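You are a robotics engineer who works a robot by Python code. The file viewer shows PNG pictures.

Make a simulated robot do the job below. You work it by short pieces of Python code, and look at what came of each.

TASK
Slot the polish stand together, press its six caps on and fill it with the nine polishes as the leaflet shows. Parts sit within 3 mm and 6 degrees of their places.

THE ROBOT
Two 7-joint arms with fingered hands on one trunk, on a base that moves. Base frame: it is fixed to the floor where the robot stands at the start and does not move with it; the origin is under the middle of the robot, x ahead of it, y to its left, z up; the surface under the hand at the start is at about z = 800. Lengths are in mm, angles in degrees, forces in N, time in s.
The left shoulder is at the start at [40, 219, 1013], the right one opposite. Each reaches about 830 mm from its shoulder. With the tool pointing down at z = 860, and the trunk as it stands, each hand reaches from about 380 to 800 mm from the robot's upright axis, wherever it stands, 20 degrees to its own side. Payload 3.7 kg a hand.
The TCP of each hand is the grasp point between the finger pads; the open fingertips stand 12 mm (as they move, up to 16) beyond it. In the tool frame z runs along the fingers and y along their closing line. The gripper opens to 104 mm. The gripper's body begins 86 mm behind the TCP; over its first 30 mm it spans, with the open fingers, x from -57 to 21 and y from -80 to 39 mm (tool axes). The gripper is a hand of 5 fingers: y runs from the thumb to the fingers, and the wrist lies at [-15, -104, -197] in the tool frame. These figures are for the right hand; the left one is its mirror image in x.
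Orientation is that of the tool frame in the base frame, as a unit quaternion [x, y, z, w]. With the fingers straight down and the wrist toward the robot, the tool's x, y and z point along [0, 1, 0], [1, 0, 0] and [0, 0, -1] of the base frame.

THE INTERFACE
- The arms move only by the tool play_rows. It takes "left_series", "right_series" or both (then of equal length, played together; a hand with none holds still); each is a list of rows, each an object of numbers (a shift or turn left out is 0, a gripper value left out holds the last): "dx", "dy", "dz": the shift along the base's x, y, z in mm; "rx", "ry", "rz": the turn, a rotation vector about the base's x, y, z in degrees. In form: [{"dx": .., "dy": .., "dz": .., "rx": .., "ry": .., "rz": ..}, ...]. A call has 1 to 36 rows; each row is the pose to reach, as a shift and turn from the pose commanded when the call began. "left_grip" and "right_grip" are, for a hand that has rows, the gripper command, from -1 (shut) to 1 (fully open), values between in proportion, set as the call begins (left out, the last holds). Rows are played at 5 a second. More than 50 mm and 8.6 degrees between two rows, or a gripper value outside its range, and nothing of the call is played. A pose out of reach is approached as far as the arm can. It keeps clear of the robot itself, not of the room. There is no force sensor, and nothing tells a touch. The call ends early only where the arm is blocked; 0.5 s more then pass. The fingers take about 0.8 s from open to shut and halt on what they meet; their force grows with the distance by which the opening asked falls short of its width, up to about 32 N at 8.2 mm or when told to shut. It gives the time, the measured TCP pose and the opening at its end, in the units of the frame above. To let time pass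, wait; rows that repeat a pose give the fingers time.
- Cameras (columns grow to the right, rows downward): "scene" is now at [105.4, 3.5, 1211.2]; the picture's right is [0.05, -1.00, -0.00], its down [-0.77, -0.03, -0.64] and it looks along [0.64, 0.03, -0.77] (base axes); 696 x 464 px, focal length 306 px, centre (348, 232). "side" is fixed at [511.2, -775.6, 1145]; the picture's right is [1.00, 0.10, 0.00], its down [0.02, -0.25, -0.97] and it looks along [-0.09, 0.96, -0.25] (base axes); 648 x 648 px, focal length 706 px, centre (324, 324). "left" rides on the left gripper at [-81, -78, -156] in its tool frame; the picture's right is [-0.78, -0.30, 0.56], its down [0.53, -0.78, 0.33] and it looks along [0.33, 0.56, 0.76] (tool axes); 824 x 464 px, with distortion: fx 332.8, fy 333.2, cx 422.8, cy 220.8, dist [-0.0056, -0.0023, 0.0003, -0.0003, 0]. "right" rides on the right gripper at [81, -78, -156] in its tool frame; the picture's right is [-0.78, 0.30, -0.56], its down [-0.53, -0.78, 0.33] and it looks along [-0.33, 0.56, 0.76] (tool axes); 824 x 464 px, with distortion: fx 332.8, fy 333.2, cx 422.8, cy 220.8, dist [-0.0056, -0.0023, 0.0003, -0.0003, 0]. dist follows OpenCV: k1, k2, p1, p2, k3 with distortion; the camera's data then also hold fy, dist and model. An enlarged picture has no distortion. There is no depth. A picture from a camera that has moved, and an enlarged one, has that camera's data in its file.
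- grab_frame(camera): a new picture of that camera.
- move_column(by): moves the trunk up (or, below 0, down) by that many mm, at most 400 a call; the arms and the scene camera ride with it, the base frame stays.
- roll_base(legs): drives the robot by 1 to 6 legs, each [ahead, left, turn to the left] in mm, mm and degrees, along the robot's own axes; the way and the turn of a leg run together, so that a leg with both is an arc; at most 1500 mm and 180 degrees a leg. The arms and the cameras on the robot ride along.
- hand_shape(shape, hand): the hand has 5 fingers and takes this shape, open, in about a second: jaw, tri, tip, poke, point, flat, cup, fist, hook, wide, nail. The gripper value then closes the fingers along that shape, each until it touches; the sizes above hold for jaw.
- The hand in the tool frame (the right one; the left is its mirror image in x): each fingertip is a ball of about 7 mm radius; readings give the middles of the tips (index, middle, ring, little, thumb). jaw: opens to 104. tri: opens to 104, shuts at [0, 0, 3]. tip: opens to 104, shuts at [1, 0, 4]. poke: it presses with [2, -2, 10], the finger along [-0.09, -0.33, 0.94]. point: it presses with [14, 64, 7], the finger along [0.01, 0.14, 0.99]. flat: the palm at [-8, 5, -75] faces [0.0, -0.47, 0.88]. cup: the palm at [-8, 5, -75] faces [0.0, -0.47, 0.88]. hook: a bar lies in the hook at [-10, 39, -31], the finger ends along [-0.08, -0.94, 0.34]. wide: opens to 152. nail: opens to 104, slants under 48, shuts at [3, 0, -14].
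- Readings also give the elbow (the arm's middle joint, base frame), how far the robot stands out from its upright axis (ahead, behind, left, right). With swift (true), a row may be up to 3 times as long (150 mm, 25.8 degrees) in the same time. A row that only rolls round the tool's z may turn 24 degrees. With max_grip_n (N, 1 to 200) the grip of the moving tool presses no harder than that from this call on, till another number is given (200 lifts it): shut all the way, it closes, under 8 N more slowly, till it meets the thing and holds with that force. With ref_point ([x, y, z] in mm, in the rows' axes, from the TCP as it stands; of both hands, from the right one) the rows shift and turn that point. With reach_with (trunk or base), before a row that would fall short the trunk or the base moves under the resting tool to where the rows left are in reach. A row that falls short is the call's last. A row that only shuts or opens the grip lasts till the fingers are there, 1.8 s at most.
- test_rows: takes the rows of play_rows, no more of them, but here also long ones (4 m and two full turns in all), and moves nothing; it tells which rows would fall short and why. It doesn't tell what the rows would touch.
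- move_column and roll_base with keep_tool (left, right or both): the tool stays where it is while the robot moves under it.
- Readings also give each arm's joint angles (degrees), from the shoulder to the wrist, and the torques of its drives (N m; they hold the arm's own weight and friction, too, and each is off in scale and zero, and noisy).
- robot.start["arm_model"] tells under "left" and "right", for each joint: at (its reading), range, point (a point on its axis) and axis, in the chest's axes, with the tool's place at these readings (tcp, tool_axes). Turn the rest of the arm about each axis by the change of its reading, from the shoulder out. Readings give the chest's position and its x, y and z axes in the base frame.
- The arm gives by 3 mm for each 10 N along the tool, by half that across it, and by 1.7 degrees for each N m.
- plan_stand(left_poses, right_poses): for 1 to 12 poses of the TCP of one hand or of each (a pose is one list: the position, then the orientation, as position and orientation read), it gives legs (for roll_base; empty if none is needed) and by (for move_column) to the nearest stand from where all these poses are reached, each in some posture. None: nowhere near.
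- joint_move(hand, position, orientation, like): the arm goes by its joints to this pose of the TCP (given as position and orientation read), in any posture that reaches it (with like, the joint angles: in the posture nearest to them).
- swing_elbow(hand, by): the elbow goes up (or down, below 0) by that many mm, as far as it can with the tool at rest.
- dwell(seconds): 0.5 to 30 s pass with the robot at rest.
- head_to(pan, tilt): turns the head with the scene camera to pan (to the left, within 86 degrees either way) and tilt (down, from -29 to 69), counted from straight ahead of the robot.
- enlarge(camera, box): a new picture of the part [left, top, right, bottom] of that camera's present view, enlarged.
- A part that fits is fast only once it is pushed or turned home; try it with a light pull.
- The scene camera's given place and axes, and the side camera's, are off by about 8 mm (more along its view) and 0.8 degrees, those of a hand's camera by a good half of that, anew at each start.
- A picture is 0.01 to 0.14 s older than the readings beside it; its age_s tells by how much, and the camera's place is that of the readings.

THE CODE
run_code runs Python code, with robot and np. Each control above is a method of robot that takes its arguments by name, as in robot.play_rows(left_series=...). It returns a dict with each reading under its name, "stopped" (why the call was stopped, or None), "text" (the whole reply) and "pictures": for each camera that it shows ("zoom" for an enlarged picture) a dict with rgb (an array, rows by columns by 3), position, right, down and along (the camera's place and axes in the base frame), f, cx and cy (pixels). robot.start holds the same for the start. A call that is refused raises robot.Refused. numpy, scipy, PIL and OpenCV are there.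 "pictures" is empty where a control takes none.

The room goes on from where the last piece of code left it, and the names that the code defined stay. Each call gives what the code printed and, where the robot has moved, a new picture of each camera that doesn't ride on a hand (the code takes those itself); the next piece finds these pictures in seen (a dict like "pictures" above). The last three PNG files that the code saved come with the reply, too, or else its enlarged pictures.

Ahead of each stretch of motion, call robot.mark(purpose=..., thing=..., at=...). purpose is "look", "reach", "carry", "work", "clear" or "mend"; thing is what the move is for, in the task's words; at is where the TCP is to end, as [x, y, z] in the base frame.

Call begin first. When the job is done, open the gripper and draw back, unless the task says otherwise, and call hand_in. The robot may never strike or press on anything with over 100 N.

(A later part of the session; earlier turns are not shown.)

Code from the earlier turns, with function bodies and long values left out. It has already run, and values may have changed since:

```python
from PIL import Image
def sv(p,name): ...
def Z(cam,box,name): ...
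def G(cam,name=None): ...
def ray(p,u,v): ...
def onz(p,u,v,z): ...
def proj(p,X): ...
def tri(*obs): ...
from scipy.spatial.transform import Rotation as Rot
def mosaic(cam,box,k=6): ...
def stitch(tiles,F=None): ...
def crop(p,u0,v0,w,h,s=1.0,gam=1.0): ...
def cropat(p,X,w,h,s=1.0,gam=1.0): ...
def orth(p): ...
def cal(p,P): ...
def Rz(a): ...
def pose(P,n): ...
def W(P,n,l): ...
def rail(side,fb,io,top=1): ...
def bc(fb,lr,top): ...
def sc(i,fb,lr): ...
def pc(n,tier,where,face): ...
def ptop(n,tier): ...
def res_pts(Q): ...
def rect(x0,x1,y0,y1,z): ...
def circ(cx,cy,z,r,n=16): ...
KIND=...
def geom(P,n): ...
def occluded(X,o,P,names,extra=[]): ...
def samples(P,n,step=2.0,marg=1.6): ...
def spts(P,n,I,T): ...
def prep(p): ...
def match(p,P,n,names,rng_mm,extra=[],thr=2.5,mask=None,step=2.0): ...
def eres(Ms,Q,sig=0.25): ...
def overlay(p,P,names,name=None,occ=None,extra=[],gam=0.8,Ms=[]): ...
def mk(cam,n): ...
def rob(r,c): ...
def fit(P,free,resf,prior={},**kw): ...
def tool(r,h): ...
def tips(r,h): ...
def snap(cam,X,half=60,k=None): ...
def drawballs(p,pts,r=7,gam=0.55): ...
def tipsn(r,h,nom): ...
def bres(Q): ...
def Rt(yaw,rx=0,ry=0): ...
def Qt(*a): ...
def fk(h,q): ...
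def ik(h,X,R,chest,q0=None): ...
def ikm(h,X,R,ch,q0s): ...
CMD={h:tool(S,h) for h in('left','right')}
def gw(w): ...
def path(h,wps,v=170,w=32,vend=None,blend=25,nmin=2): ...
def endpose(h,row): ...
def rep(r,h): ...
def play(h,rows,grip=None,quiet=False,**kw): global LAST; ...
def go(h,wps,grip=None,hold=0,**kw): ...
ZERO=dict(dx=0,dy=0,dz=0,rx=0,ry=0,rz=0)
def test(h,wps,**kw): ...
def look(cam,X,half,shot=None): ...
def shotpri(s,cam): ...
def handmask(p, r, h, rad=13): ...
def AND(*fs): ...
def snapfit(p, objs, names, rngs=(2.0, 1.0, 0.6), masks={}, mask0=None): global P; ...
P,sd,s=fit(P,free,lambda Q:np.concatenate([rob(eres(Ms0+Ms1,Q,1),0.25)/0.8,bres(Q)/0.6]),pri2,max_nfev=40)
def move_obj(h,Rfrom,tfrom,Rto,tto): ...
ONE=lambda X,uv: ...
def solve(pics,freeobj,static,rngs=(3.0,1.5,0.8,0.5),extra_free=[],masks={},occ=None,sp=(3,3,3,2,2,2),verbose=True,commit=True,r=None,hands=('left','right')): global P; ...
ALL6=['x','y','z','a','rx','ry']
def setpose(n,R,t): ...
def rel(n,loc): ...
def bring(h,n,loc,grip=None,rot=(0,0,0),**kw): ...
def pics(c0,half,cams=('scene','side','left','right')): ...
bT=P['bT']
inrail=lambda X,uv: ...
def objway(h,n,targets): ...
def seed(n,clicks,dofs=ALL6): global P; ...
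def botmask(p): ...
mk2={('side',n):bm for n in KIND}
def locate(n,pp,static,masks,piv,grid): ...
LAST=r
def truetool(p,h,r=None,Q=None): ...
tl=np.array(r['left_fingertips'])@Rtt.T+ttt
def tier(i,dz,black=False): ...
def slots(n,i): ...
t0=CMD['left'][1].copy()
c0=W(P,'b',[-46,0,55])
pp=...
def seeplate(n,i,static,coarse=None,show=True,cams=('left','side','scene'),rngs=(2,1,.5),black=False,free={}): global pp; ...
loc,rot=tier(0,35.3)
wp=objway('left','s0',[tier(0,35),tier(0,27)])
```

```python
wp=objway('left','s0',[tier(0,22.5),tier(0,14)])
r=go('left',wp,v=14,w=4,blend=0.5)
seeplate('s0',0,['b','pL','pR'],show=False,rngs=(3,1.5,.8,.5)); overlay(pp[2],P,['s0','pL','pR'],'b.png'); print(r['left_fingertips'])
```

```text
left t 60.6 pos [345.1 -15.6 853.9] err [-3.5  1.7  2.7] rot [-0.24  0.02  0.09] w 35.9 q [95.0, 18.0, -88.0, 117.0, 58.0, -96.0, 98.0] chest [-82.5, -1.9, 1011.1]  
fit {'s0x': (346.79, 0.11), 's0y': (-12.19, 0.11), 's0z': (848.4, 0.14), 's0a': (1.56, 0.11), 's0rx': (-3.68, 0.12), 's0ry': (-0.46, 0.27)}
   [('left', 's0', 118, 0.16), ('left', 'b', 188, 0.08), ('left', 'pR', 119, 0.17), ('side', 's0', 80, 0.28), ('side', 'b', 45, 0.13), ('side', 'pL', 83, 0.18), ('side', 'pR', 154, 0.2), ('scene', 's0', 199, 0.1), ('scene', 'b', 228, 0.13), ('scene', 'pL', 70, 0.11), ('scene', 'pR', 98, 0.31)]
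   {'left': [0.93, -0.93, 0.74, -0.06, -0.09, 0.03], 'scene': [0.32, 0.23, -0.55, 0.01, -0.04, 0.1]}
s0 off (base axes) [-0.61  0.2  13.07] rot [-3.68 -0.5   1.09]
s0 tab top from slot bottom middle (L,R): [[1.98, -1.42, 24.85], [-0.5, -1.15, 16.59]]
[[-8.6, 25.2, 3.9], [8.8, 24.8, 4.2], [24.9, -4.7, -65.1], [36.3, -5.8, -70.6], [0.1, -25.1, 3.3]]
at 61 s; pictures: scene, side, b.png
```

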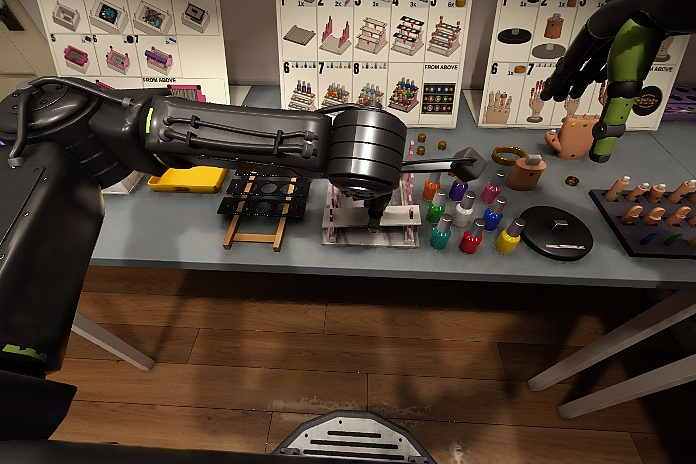

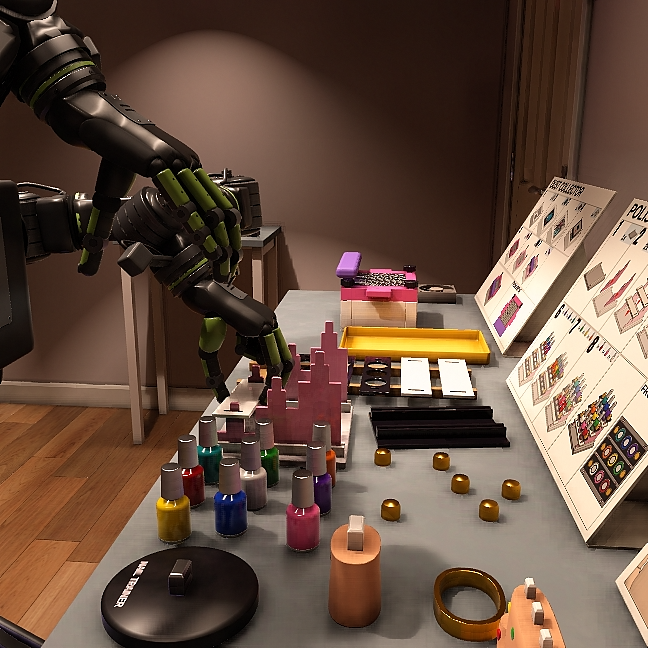

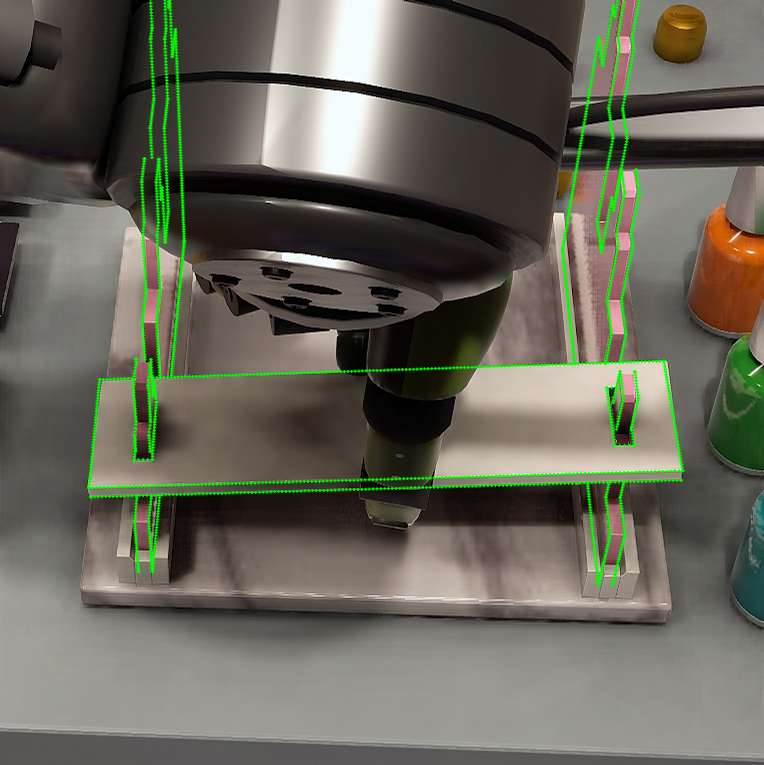

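```python
pp+= [look('right',W(P,'b',[-36,0,47]),100)]
solve(pp,{'s0':ALL6,'pL':ALL6,'pR':ALL6,'b':['x','y','a']},[],masks=mk2,rngs=(2,1,.5)); rel('s0',tier(0,0)[0]); slots('s0',0); rel('pL',[0,64,bT]); rel('pR',[0,-64,bT])
overlay(pp[1],P,['s0','pL','pR','b'],'a.png'); sv(cropat(pp[0],W(P,'s0',[0,-64,0]),600,500,1.5,0.8),'b.png')
```

```text
fit {'s0x': (346.42, 0.13), 's0y': (-11.71, 0.23), 's0z': (848.85, 0.16), 's0a': (0.37, 0.1), 's0rx': (-5.16, 0.12), 's0ry': (-0.1, 0.23), 'pLx': (392.56, 0.25), 'pLy': (52.1, 0.54), 'pLz': (809.19, 0.17), 'pLa': (0.37, 0.3), 'pLrx': (0.23, 0.45), 'pLry': (0.05, 0.21), 'pRx': (394.11, 0.16), 'pRy': (-76.15, 0.28), 'pRz': (809.27, 0.13), 'pRa': (0.48, 0.1), 'pRrx': (-0.79, 0.14), 'pRry': (-0.04, 0.12), 'bx': (392.99, 0.19), 'by': (-12.0, 0.24), 'ba': (0.46, 0.07)}
   [('left', 's0', 124, 0.08), ('left', 'pR', 120, 0.08), ('left', 'b', 186, 0.09), ('side', 's0', 81, 0.2), ('side', 'pL', 88, 0.1), ('side', 'pR', 155, 0.09), ('side', 'b', 46, 0.12), ('scene', 's0', 203, 0.08), ('scene', 'pL', 72, 0.06), ('scene', 'pR', 92, 0.11), ('scene', 'b', 232, 0.11), ('right', 's0', 112, 0.09), ('right', 'pR', 115, 0.12), ('right', 'b', 120, 0.11)]
   {'left': [0.63, -0.22, 0.71, 0.05, -0.03, -0.01], 'scene': [-0.11, 0.05, -0.16, -0.01, 0.0, 0.02], 'right': [0.73, -0.22, -0.19, 0.02, 0.01, 0.01]}
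s0 off (base axes) [-0.92  0.39 13.52] rot [-5.16 -0.1  -0.09]
s0 tab top from slot bottom middle (L,R): [[0.63, -2.45, 26.0], [1.26, -1.28, 14.56]]
pL off (base axes) [ 0.09  0.1  -0.14] rot [ 0.23  0.05 -0.09]
pR off (base axes) [ 0.6  -0.16 -0.06] rot [-0.79 -0.04  0.01]
at 61 s; pictures: a.png, b.png
```

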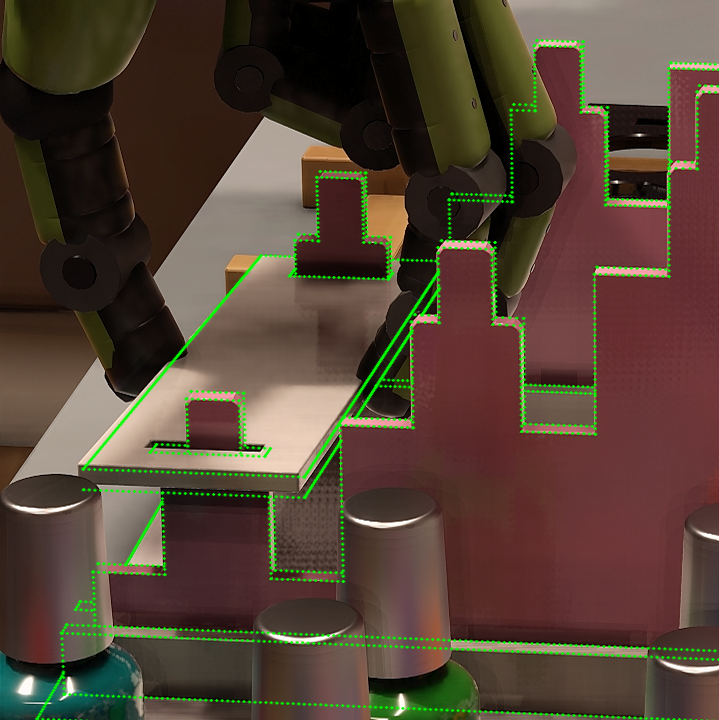

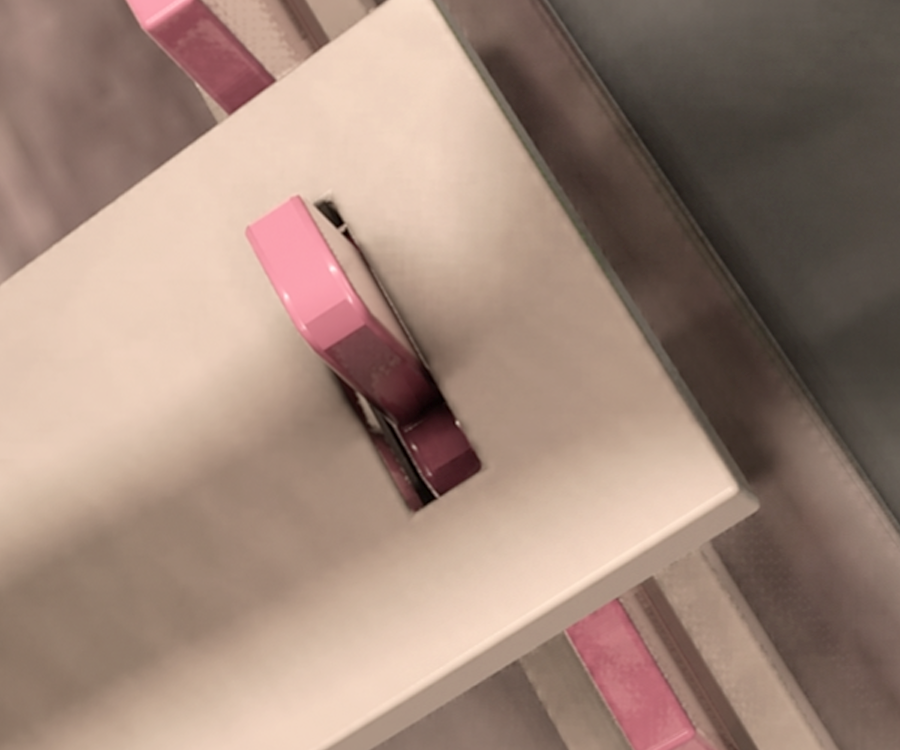

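```python
P['s0rx']=-5.6; P['s0a']=-0.1; P['s0x']-=0.1; P['s0z']+=0.4
solve(pp,{'s0':ALL6},['pL','pR','b'],masks=mk2,rngs=(1,.5)); rel('s0',tier(0,0)[0]); slots('s0',0)
rx=P['s0rx']; l0=np.array(tier(0,0)[0]); l0[1]=0.2
wp=objway('left','s0',[(l0+[0.2,0,15.3],(rx,0,0.25)),(l0+[0.2,0,9],(0,0,0.25))])
robot.mark(purpose='mend',thing='white shelf caught on the right tab',at=wp[-1][0].tolist())
r=go('left',wp,v=8,w=5,blend=0.3)
seeplate('s0',0,['b','pL','pR'],show=False,coarse=[6,2,2,2,1,4],rngs=(1.5,.8,.5)); overlay(pp[1],P,['s0','pL','pR'],'b.png');
```

```text
fit {'s0x': (346.12, 0.07), 's0y': (-11.77, 0.07), 's0z': (849.4, 0.08), 's0a': (0.03, 0.07), 's0rx': (-5.57, 0.07), 's0ry': (-0.08, 0.19)}
   [('left', 's0', 122, 0.03), ('left', 'pR', 118, 0.09), ('left', 'b', 185, 0.11), ('side', 's0', 151, 0.11), ('side', 'pL', 88, 0.09), ('side', 'pR', 156, 0.09), ('side', 'b', 46, 0.12), ('scene', 's0', 199, 0.07), ('scene', 'pL', 74, 0.07), ('scene', 'pR', 92, 0.11), ('scene', 'b', 233, 0.11), ('right', 's0', 109, 0.05), ('right', 'pR', 112, 0.13), ('right', 'b', 126, 0.1)]
   {'left': [0.67, -0.09, 0.57, 0.06, -0.04, -0.01], 'scene': [-0.01, -0.03, -0.27, -0.0, -0.01, 0.01], 'right': [0.62, 0.17, -0.49, 0.02, 0.03, 0.06]}
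s0 off (base axes) [-1.22  0.33 14.07] rot [-5.57 -0.06 -0.44]
s0 tab top from slot bottom middle (L,R): [[0.54, -2.49, 25.9], [1.94, -1.23, 13.55]]
left t 62.6 pos [347.4 -15.9 848.4] err [-2.7  1.9  2.8] rot [-0.3  -0.08 -0.29] w 36.2 q [97.0, 14.0, -90.0, 114.0, 60.0, -99.0, 96.0] chest [-82.6, -2.1, 1010.6]  
locate [ 3.5 -0.1  0.1  0.9  1.   0.4] 0.42
fit {'s0x': (348.05, 0.08), 's0y': (-11.96, 0.08), 's0z': (844.93, 0.09), 's0a': (0.43, 0.08), 's0rx': (3.21, 0.07), 's0ry': (-0.06, 0.23)}
   [('left', 's0', 118, 0.05), ('left', 'b', 183, 0.12), ('left', 'pR', 141, 0.1), ('side', 's0', 113, 0.11), ('side', 'b', 38, 0.07), ('side', 'pL', 83, 0.18), ('side', 'pR', 152, 0.11), ('scene', 's0', 192, 0.1), ('scene', 'b', 237, 0.12), ('scene', 'pL', 115, 0.18), ('scene', 'pR', 63, 0.12)]
   {'left': [0.75, 0.29, -0.51, 0.14, 0.1, -0.03], 'scene': [0.14, 0.06, -0.28, -0.0, -0.03, 0.03]}
s0 off (base axes) [0.71 0.13 9.6 ] rot [ 3.21 -0.06 -0.03]
s0 tab top from slot bottom middle (L,R): [[-0.94, 0.58, 20.7], [-0.44, 1.43, 27.85]]
at 63 s; pictures: scene, side, b.png
```

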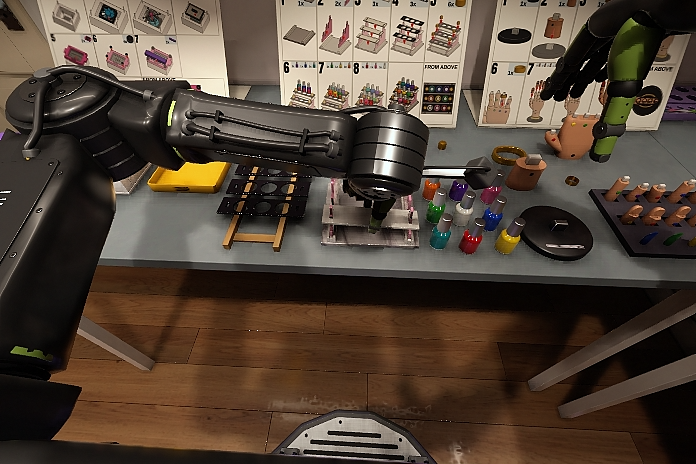

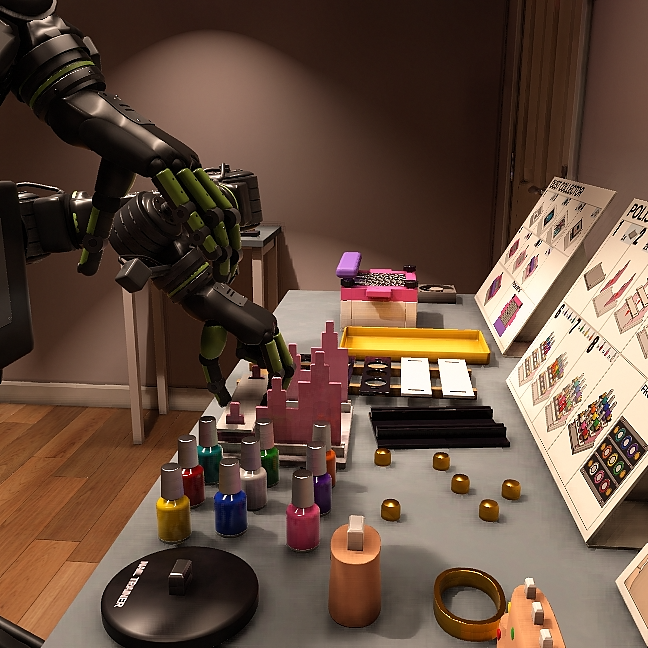

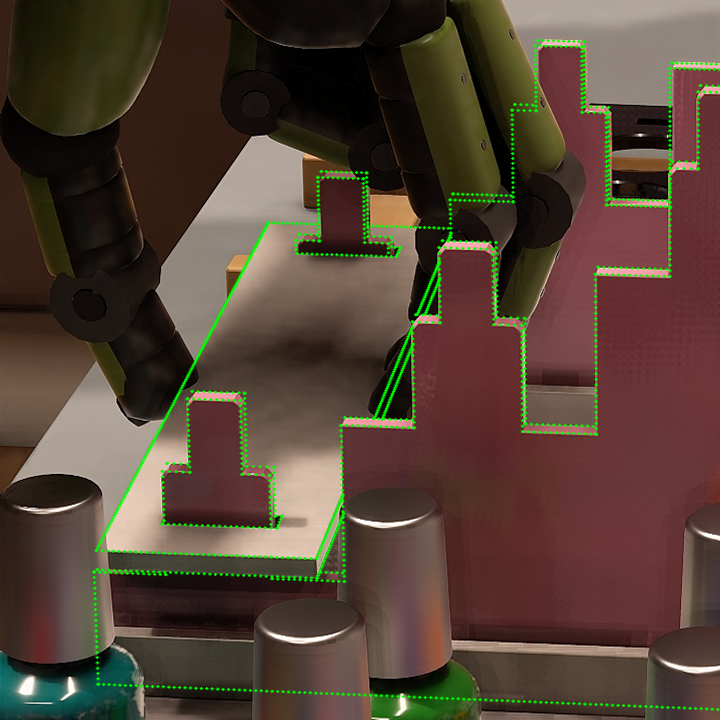

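```python
l0=np.array(tier(0,0)[0]); l0[1]=0.1
wp=objway('left','s0',[(l0+[0.1,0,4.5],(0,0,0)),(l0+[0.1,0,-1.5],(0,0,0))])
robot.mark(purpose='work',thing='seat white shelf on the front tier',at=wp[-1][0].tolist())
r=go('left',wp,v=14,w=6,blend=1)
setpose('s0',Rz(P['ba']),W(P,'b',l0))
seeplate('s0',0,['b','pL','pR'],show=False,rngs=(2,1,.5)); overlay(pp[1],P,['s0','pL','pR'],'b.png');
```

```text
left t 64.1 pos [347.2 -16.7 838.4] err [-2.3  1.4  3.6] rot [-0.08 -0.06 -0.43] w 36.2 q [95.0, 16.0, -90.0, 115.0, 57.0, -97.0, 98.0] chest [-82.7, -1.9, 1010.7]  
fit {'s0x': (348.05, 0.09), 's0y': (-12.82, 0.08), 's0z': (835.26, 0.1), 's0a': (0.48, 0.08), 's0rx': (0.01, 0.08), 's0ry': (-0.05, 0.24)}
   [('left', 's0', 117, 0.06), ('left', 'b', 172, 0.16), ('left', 'pR', 142, 0.36), ('side', 's0', 101, 0.11), ('side', 'b', 40, 0.13), ('side', 'pL', 86, 0.22), ('side', 'pR', 150, 0.2), ('scene', 's0', 186, 0.08), ('scene', 'b', 209, 0.21), ('scene', 'pL', 86, 0.14), ('scene', 'pR', 72, 0.33)]
   {'left': [-0.58, 1.5, -0.24, 0.11, 0.13, 0.01], 'scene': [-0.69, -0.02, -0.27, -0.01, 0.05, -0.06]}
s0 off (base axes) [ 0.71 -0.73 -0.07] rot [ 0.01 -0.05  0.02]
s0 tab top from slot bottom middle (L,R): [[-0.88, 0.41, 33.96], [-0.49, 1.06, 33.98]]
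at 64 s; pictures: scene, side, b.png
```

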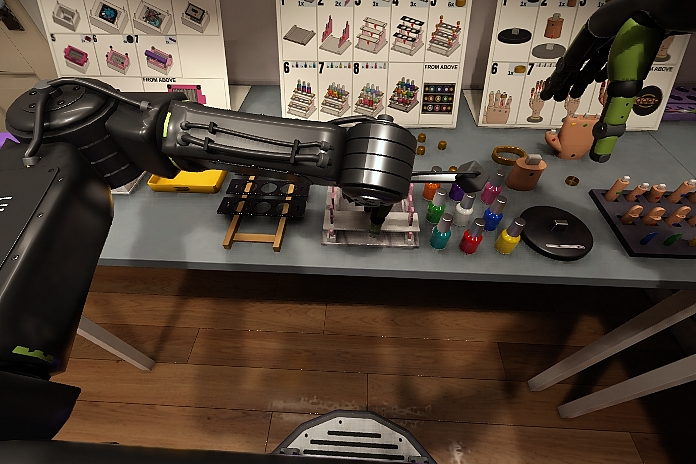

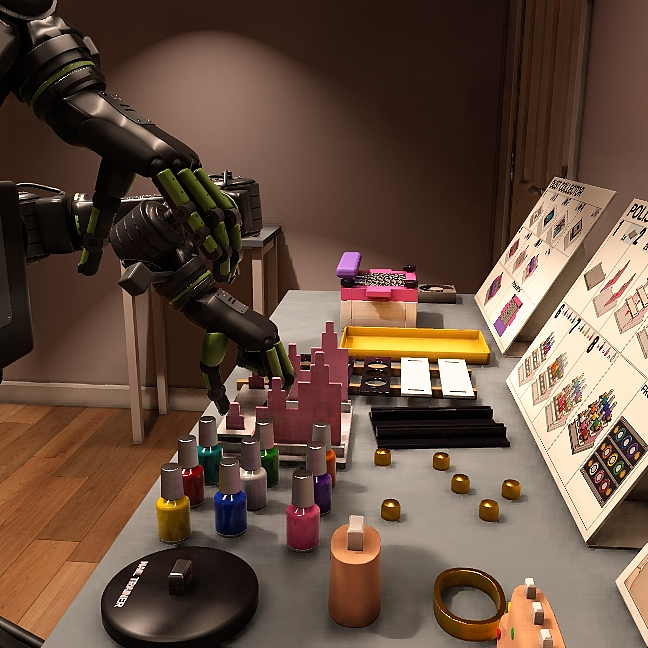

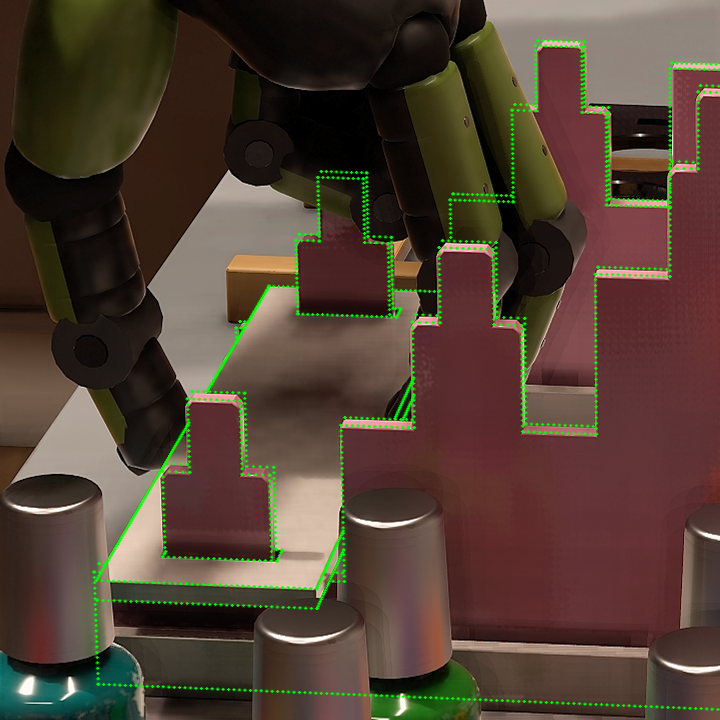

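```python
CMD['left']=(CMD['left'][0],CMD['left'][1]+[-2,1.5,1.0])
t0=CMD['left'][1].copy()
robot.mark(purpose='clear',thing='white shelf on the front tier',at=(t0+[0,0,60]).tolist())
r=play('left',[ZERO,dict(ZERO,dz=0.5),dict(ZERO,dz=1.5)],grip=gw(47))
def above_white(n,via):
    g=W(P,n,[1.5,-3,0]); g[2]=818.7; Rg=Rt(P[n+'a']+0.2,0,-1.0)
    robot.mark(purpose='reach',thing='white shelf',at=g.tolist())
    return go('left',via+[(g+[0,0,60],Rg),(g+[0,0,16],Rg)],v=190,blend=35)
r=above_white('s5',[(t0+[0,0,115],None),([450,90,955],Rt(0))])
def seegrasp(n,others,free={},show=True,at=[0,0,0],coarse=None,rngs=(2,1,.5)):
    global pp,tl
    g=W(P,n,at); pp=[look('left',g+[10,-25,0],75),look('side',g+[0,0,15],65),look('scene',g+[0,0,0],100)]
    if coarse:
        for k in coarse: locate(k,pp,[],{},pose(P,k)[1],[.01,.01,4,6,2,.01])
    solve(pp,free,[o for o in others if o not in free],occ=list(KIND),masks=mk2,rngs=rngs)
    Rtt,ttt=truetool(pp[0],'left'); print('true-cmd',ttt-CMD['left'][1],np.degrees(Rot.from_matrix(Rtt@CMD['left'][0].T).as_rotvec()))
    tw=np.array(LAST['left_fingertips'])@Rtt.T+ttt; tl=((tw-pose(P,n)[1])@pose(P,n)[0])[[0,1,4]]; print('tips in',n,tl.round(1).tolist())
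    if show:
        for m,nm in zip(pp[:2],('a.png','b.png')):
            m2=dict(m); m2['rgb']=drawballs(m,tw[[0,1,4]],gam=0.7); im=Image.fromarray(overlay(m2,P,list(dict.fromkeys([n]+list(others))),None,gam=1)); im.thumbnail((1000,1000)); im.save(nm)
seegrasp('s5',['s5','s4','s3'])
```

```text
left t 65.8 pos [347.9 -16.1 837.8] err [0.4 0.5 0.5] rot [-0.    0.02 -0.27] w 46.6 q [95.0, 16.0, -90.0, 115.0, 57.0, -97.0, 98.0] chest [-82.5, -2.0, 1010.6]  
left t 69.5 pos [605.6 177.7 835.4] err [-1.   0.9  0.7] rot [-0.08  0.11 -0.15] w 46.4 q [89.0, 28.0, -84.0, 63.0, 64.0, -64.0, 40.0] chest [-81.4, -0.1, 1014.7]  
fit {}
   [('left', 's5', 152, 0.05), ('left', 's4', 48, 0.03), ('side', 's5', 226, 0.1), ('side', 's4', 116, 0.09), ('scene', 's5', 248, 0.1), ('scene', 's4', 267, 0.11), ('scene', 's3', 294, 0.16)]
   {'left': [1.26, 0.06, -0.19, -0.0, 0.08, 0.02], 'scene': [0.29, -0.35, -0.16, -0.05, -0.04, 0.01]}
true-cmd [-1.62 -0.28 -0.04] [-0.14  0.16 -0.19]
tips in s5 [[29.9, -11.8, 14.2], [30.3, 5.4, 14.2], [-30.3, -3.1, 13.6]]
at 70 s; pictures: scene, side, a.png, b.png
```

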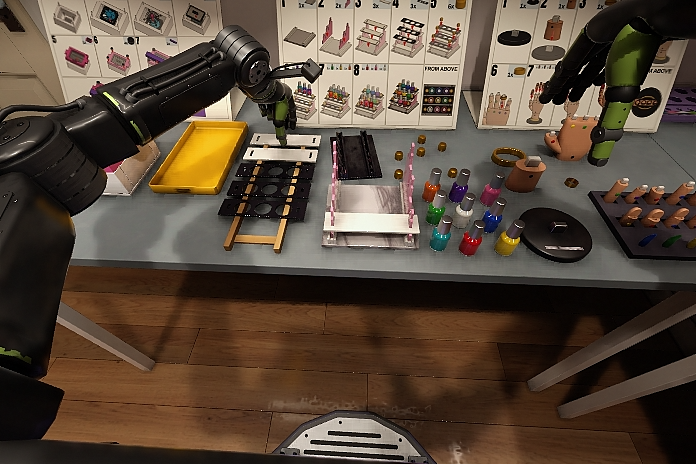

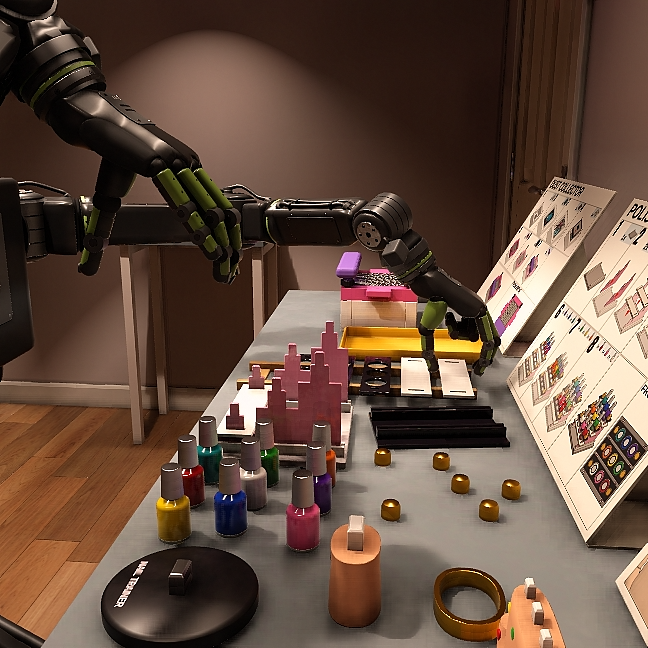

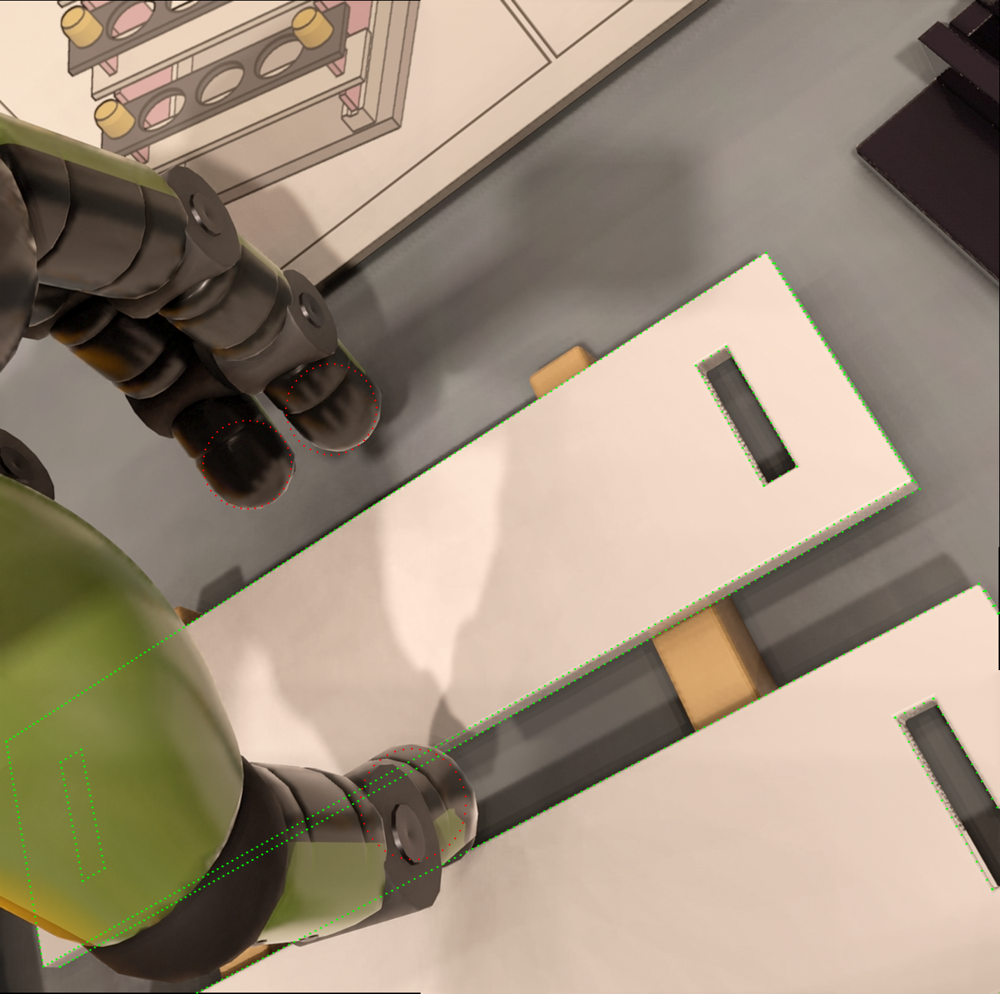

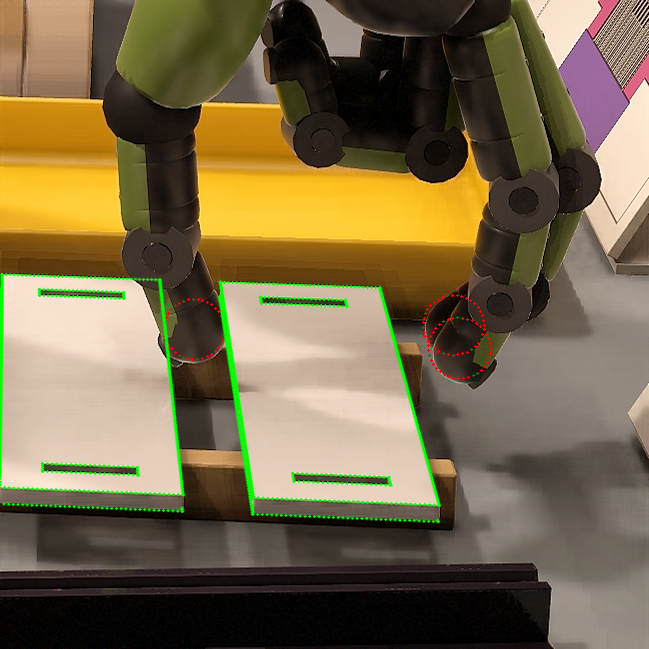

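```python
def take_white(n):
    t0=CMD['left'][1].copy(); x,z=tl[2][0],tl[:,2]@[.25,.25,.5]
    go('left',[(t0+[-26.8-x,0,6-z],None),(t0+[-23.6-x,0,2.2-z],None),(t0+[-23.0-x,0,-2.8-z],None)],v=25,blend=1.5)
    r=play('left',[ZERO,dict(ZERO,dx=-0.5),dict(ZERO,dx=-1)],grip=-1,max_grip_n=12)
    P[n+'x']+=-23.0-x+(tl[0][0]+tl[1][0])/4+tl[2][0]/2-1
    return r
r=take_white('s5')
seegrasp('s5',['s5','s4','s3'],free={'s5':ALL6,'s4':['x','y','a']},coarse=['s5','s4'])
```

```text
left t 71.2 pos [615.1 177.3 819.4] err [1.2 0.5 1.4] rot [-0.08  0.11 -0.15] w 46.9 q [87.0, 26.0, -84.0, 60.0, 63.0, -62.0, 38.0] chest [-81.4, -0.2, 1014.7]  
left t 72.5 pos [612.7 177.9 819. ] err [-0.2  1.1  1. ] rot [-0.08  0.11 -0.15] w 35.6 q [87.0, 26.0, -84.0, 60.0, 63.0, -61.0, 38.0] chest [-81.4, -0.1, 1014.7]  
locate [0.  0.  1.  1.9 0.9 0. ] 0.22
locate [-0.  -0.  -0.   0.3  0.2  0. ] 1.0
fit {'s5x': (613.06, 0.08), 's5y': (180.21, 0.15), 's5z': (817.39, 0.09), 's5a': (0.33, 0.08), 's5rx': (0.15, 0.06), 's5ry': (-0.15, 0.18), 's4x': (550.3, 0.06), 's4y': (180.43, 0.11), 's4a': (-0.71, 0.07)}
   [('left', 's5', 134, 0.06), ('left', 's4', 43, 0.04), ('side', 's5', 181, 0.07), ('side', 's4', 135, 0.05), ('scene', 's5', 233, 0.11), ('scene', 's4', 267, 0.1), ('scene', 's3', 291, 0.12)]
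   {'left': [0.32, -0.13, -0.37, 0.03, 0.03, 0.05], 'scene': [0.29, 0.13, -0.19, -0.01, -0.03, 0.02]}
true-cmd [-0.32  0.6   1.13] [-0.08  0.12 -0.21]
tips in s5 [[23.6, -11.1, -1.6], [23.2, 5.6, -2.2], [-26.8, -2.0, -1.7]]
at 72 s; pictures: scene, side, a.png, b.png
```

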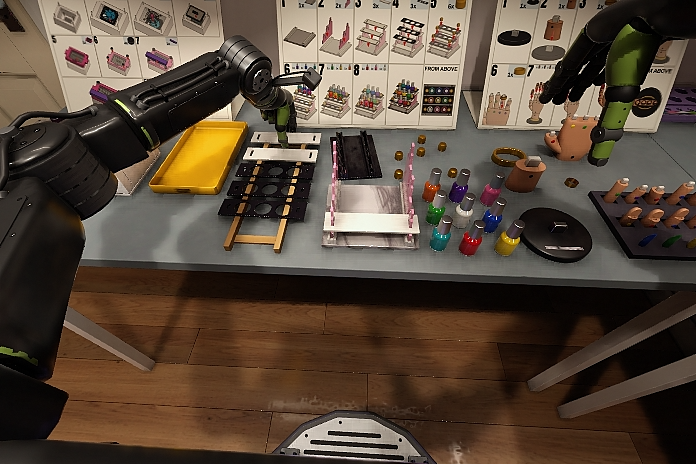

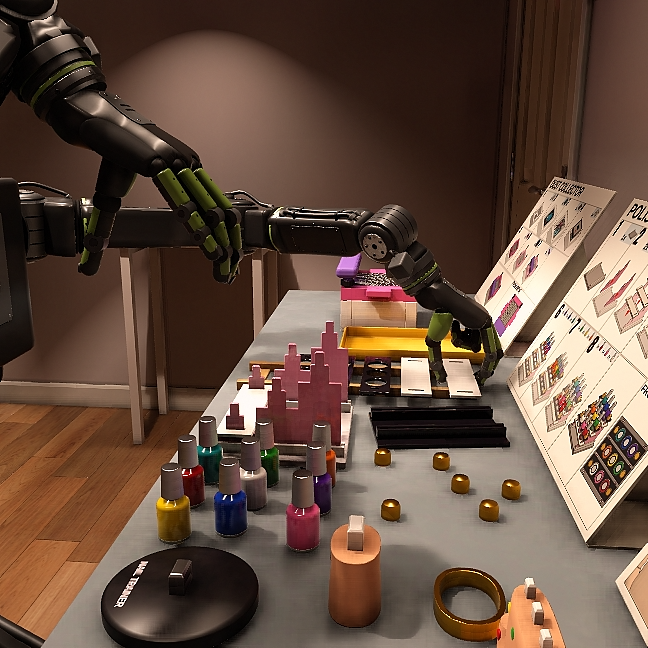

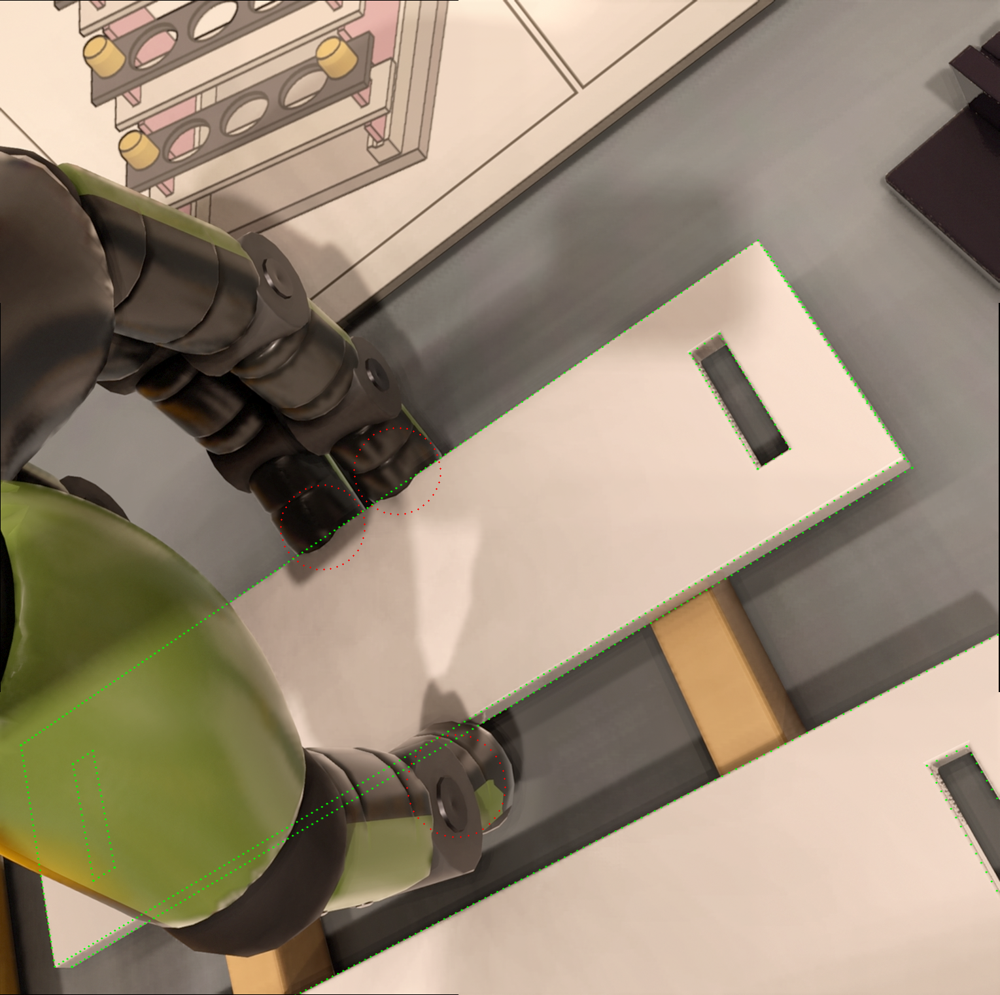

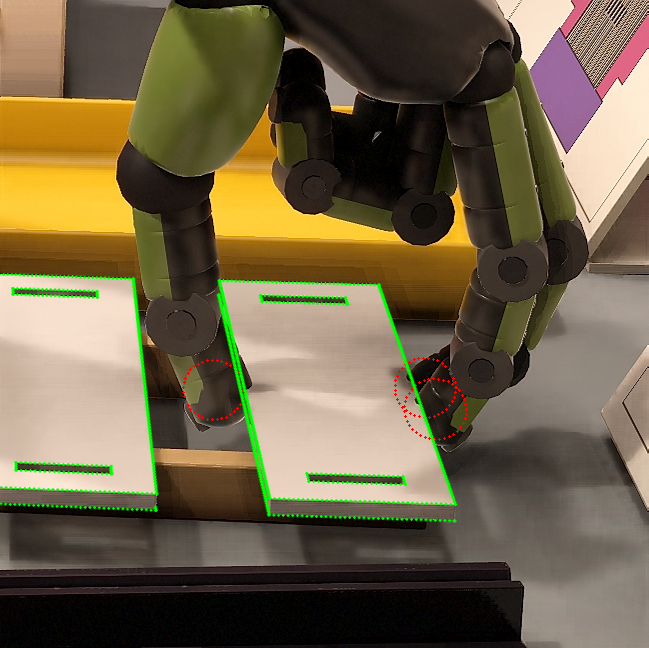

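```python
def seestand(objs,free=None,cams=('scene','side','right'),show=True,rngs=(1.5,.8,.5)):
    global pp
    pp=pics(W(P,'b',[0,0,60]),115,cams)
    free=free or {'pL':ALL6,'pR':ALL6}
    solve(pp,free,[o for o in ['b','pL','pR']+objs if o not in free],masks=mk2,rngs=rngs); rel('pL',[0,64,bT]); rel('pR',[0,-64,bT])
    if show: overlay(pp[0],P,['b','pL','pR']+objs,'c.png')
seestand(['s0'],{'pL':ALL6,'pR':ALL6,'s0':ALL6},show=False); rel('s0',tier(0,0)[0])
def carry_white(n,i):
    loc,rot=tier(i,38); loc=np.array(loc); t0=CMD['left'][1].copy(); zc=max(952,W(P,'b',loc)[2]+22)
    up=zc-W(P,'b',loc)[2]
    wp=objway('left',n,[(loc+[40,130,up+3],rot),(loc+[-3,0,up],rot),(loc,rot)])
    robot.mark(purpose='carry',thing='white shelf to its tier',at=(wp[-1][0]-[0,0,38]).tolist())
    return go('left',[(t0+[-2,0,50],None),(t0+[-40,0,125],None)]+wp,v=150,blend=28)
r=carry_white('s5',1)
seeplate('s5',1,['b','pL','pR','s0'],coarse=[3,3,3,4,4,4],rngs=(1.5,.8,.5),cams=('left','side','scene','right'))
```

```text
fit {'pLx': (393.14, 0.11), 'pLy': (51.81, 0.12), 'pLz': (809.14, 0.1), 'pLa': (0.54, 0.07), 'pLrx': (0.04, 0.11), 'pLry': (0.02, 0.09), 'pRx': (394.07, 0.11), 'pRy': (-76.05, 0.11), 'pRz': (809.18, 0.09), 'pRa': (0.59, 0.06), 'pRrx': (-0.03, 0.09), 'pRry': (-0.05, 0.09), 's0x': (347.82, 0.06), 's0y': (-12.92, 0.08), 's0z': (835.36, 0.08), 's0a': (0.46, 0.06), 's0rx': (-0.02, 0.07), 's0ry': (-0.08, 0.2)}
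   [('scene', 'pL', 228, 0.08), ('scene', 'pR', 232, 0.08), ('scene', 's0', 231, 0.09), ('scene', 'b', 329, 0.14), ('side', 'pL', 241, 0.11), ('side', 'pR', 245, 0.09), ('side', 's0', 124, 0.07), ('side', 'b', 142, 0.11), ('right', 'pL', 207, 0.1), ('right', 'pR', 239, 0.1), ('right', 's0', 219, 0.03), ('right', 'b', 276, 0.13)]
   {'scene': [0.09, 0.38, -0.44, 0.03, -0.02, -0.03], 'right': [1.38, 0.58, -0.12, -0.01, 0.03, 0.01]}
pL off (base axes) [ 0.66 -0.19 -0.19] rot [0.04 0.02 0.08]
pR off (base axes) [ 0.56 -0.06 -0.15] rot [-0.03 -0.05  0.12]
s0 off (base axes) [ 0.22 -0.34  0.04] rot [-0.02 -0.08 -0.  ]
left t 76.6 pos [392.6 -14.4 904.8] err [-0.8  1.2  0.9] rot [-0.02  0.37 -0.19] w 35.3 q [101.0, 17.0, -85.0, 105.0, 64.0, -93.0, 86.0] chest [-82.1, -0.8, 1011.8]  
locate [-0.8  0.6 -0.  -0.7  0.8  0.8] 0.56
fit {'s5x': (392.27, 0.06), 's5y': (-12.06, 0.07), 's5z': (904.14, 0.06), 's5a': (0.04, 0.07), 's5rx': (-0.85, 0.05), 's5ry': (0.43, 0.18)}
   [('left', 's5', 134, 0.04), ('left', 'b', 66, 0.16), ('left', 'pL', 24, 0.21), ('left', 'pR', 159, 0.06), ('left', 's0', 113, 0.06), ('side', 's5', 184, 0.09), ('side', 'b', 52, 0.08), ('side', 'pL', 136, 0.11), ('side', 'pR', 216, 0.1), ('side', 's0', 53, 0.09), ('scene', 's5', 217, 0.08), ('scene', 'b', 240, 0.14), ('scene', 'pL', 166, 0.09), ('scene', 'pR', 171, 0.08), ('scene', 's0', 231, 0.09), ('right', 's5', 67, 0.07), ('right', 'b', 131, 0.15), ('right', 'pL', 37, 0.16), ('right', 'pR', 165, 0.11), ('right', 's0', 157, 0.04)]
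   {'left': [1.22, 0.2, 0.27, 0.07, 0.12, 0.03], 'scene': [-0.06, 0.29, -0.21, 0.02, -0.0, -0.02], 'right': [1.07, -0.07, -0.33, 0.0, 0.04, 0.05]}
s5 off (base axes) [-1.31  0.08 38.81] rot [-0.85  0.43 -0.42]
s5 tab top from slot bottom middle (L,R): [[1.01, -0.06, -4.04], [1.75, 0.19, -5.89]]
at 77 s; pictures: scene, side, a.png, b.png, c.png
```

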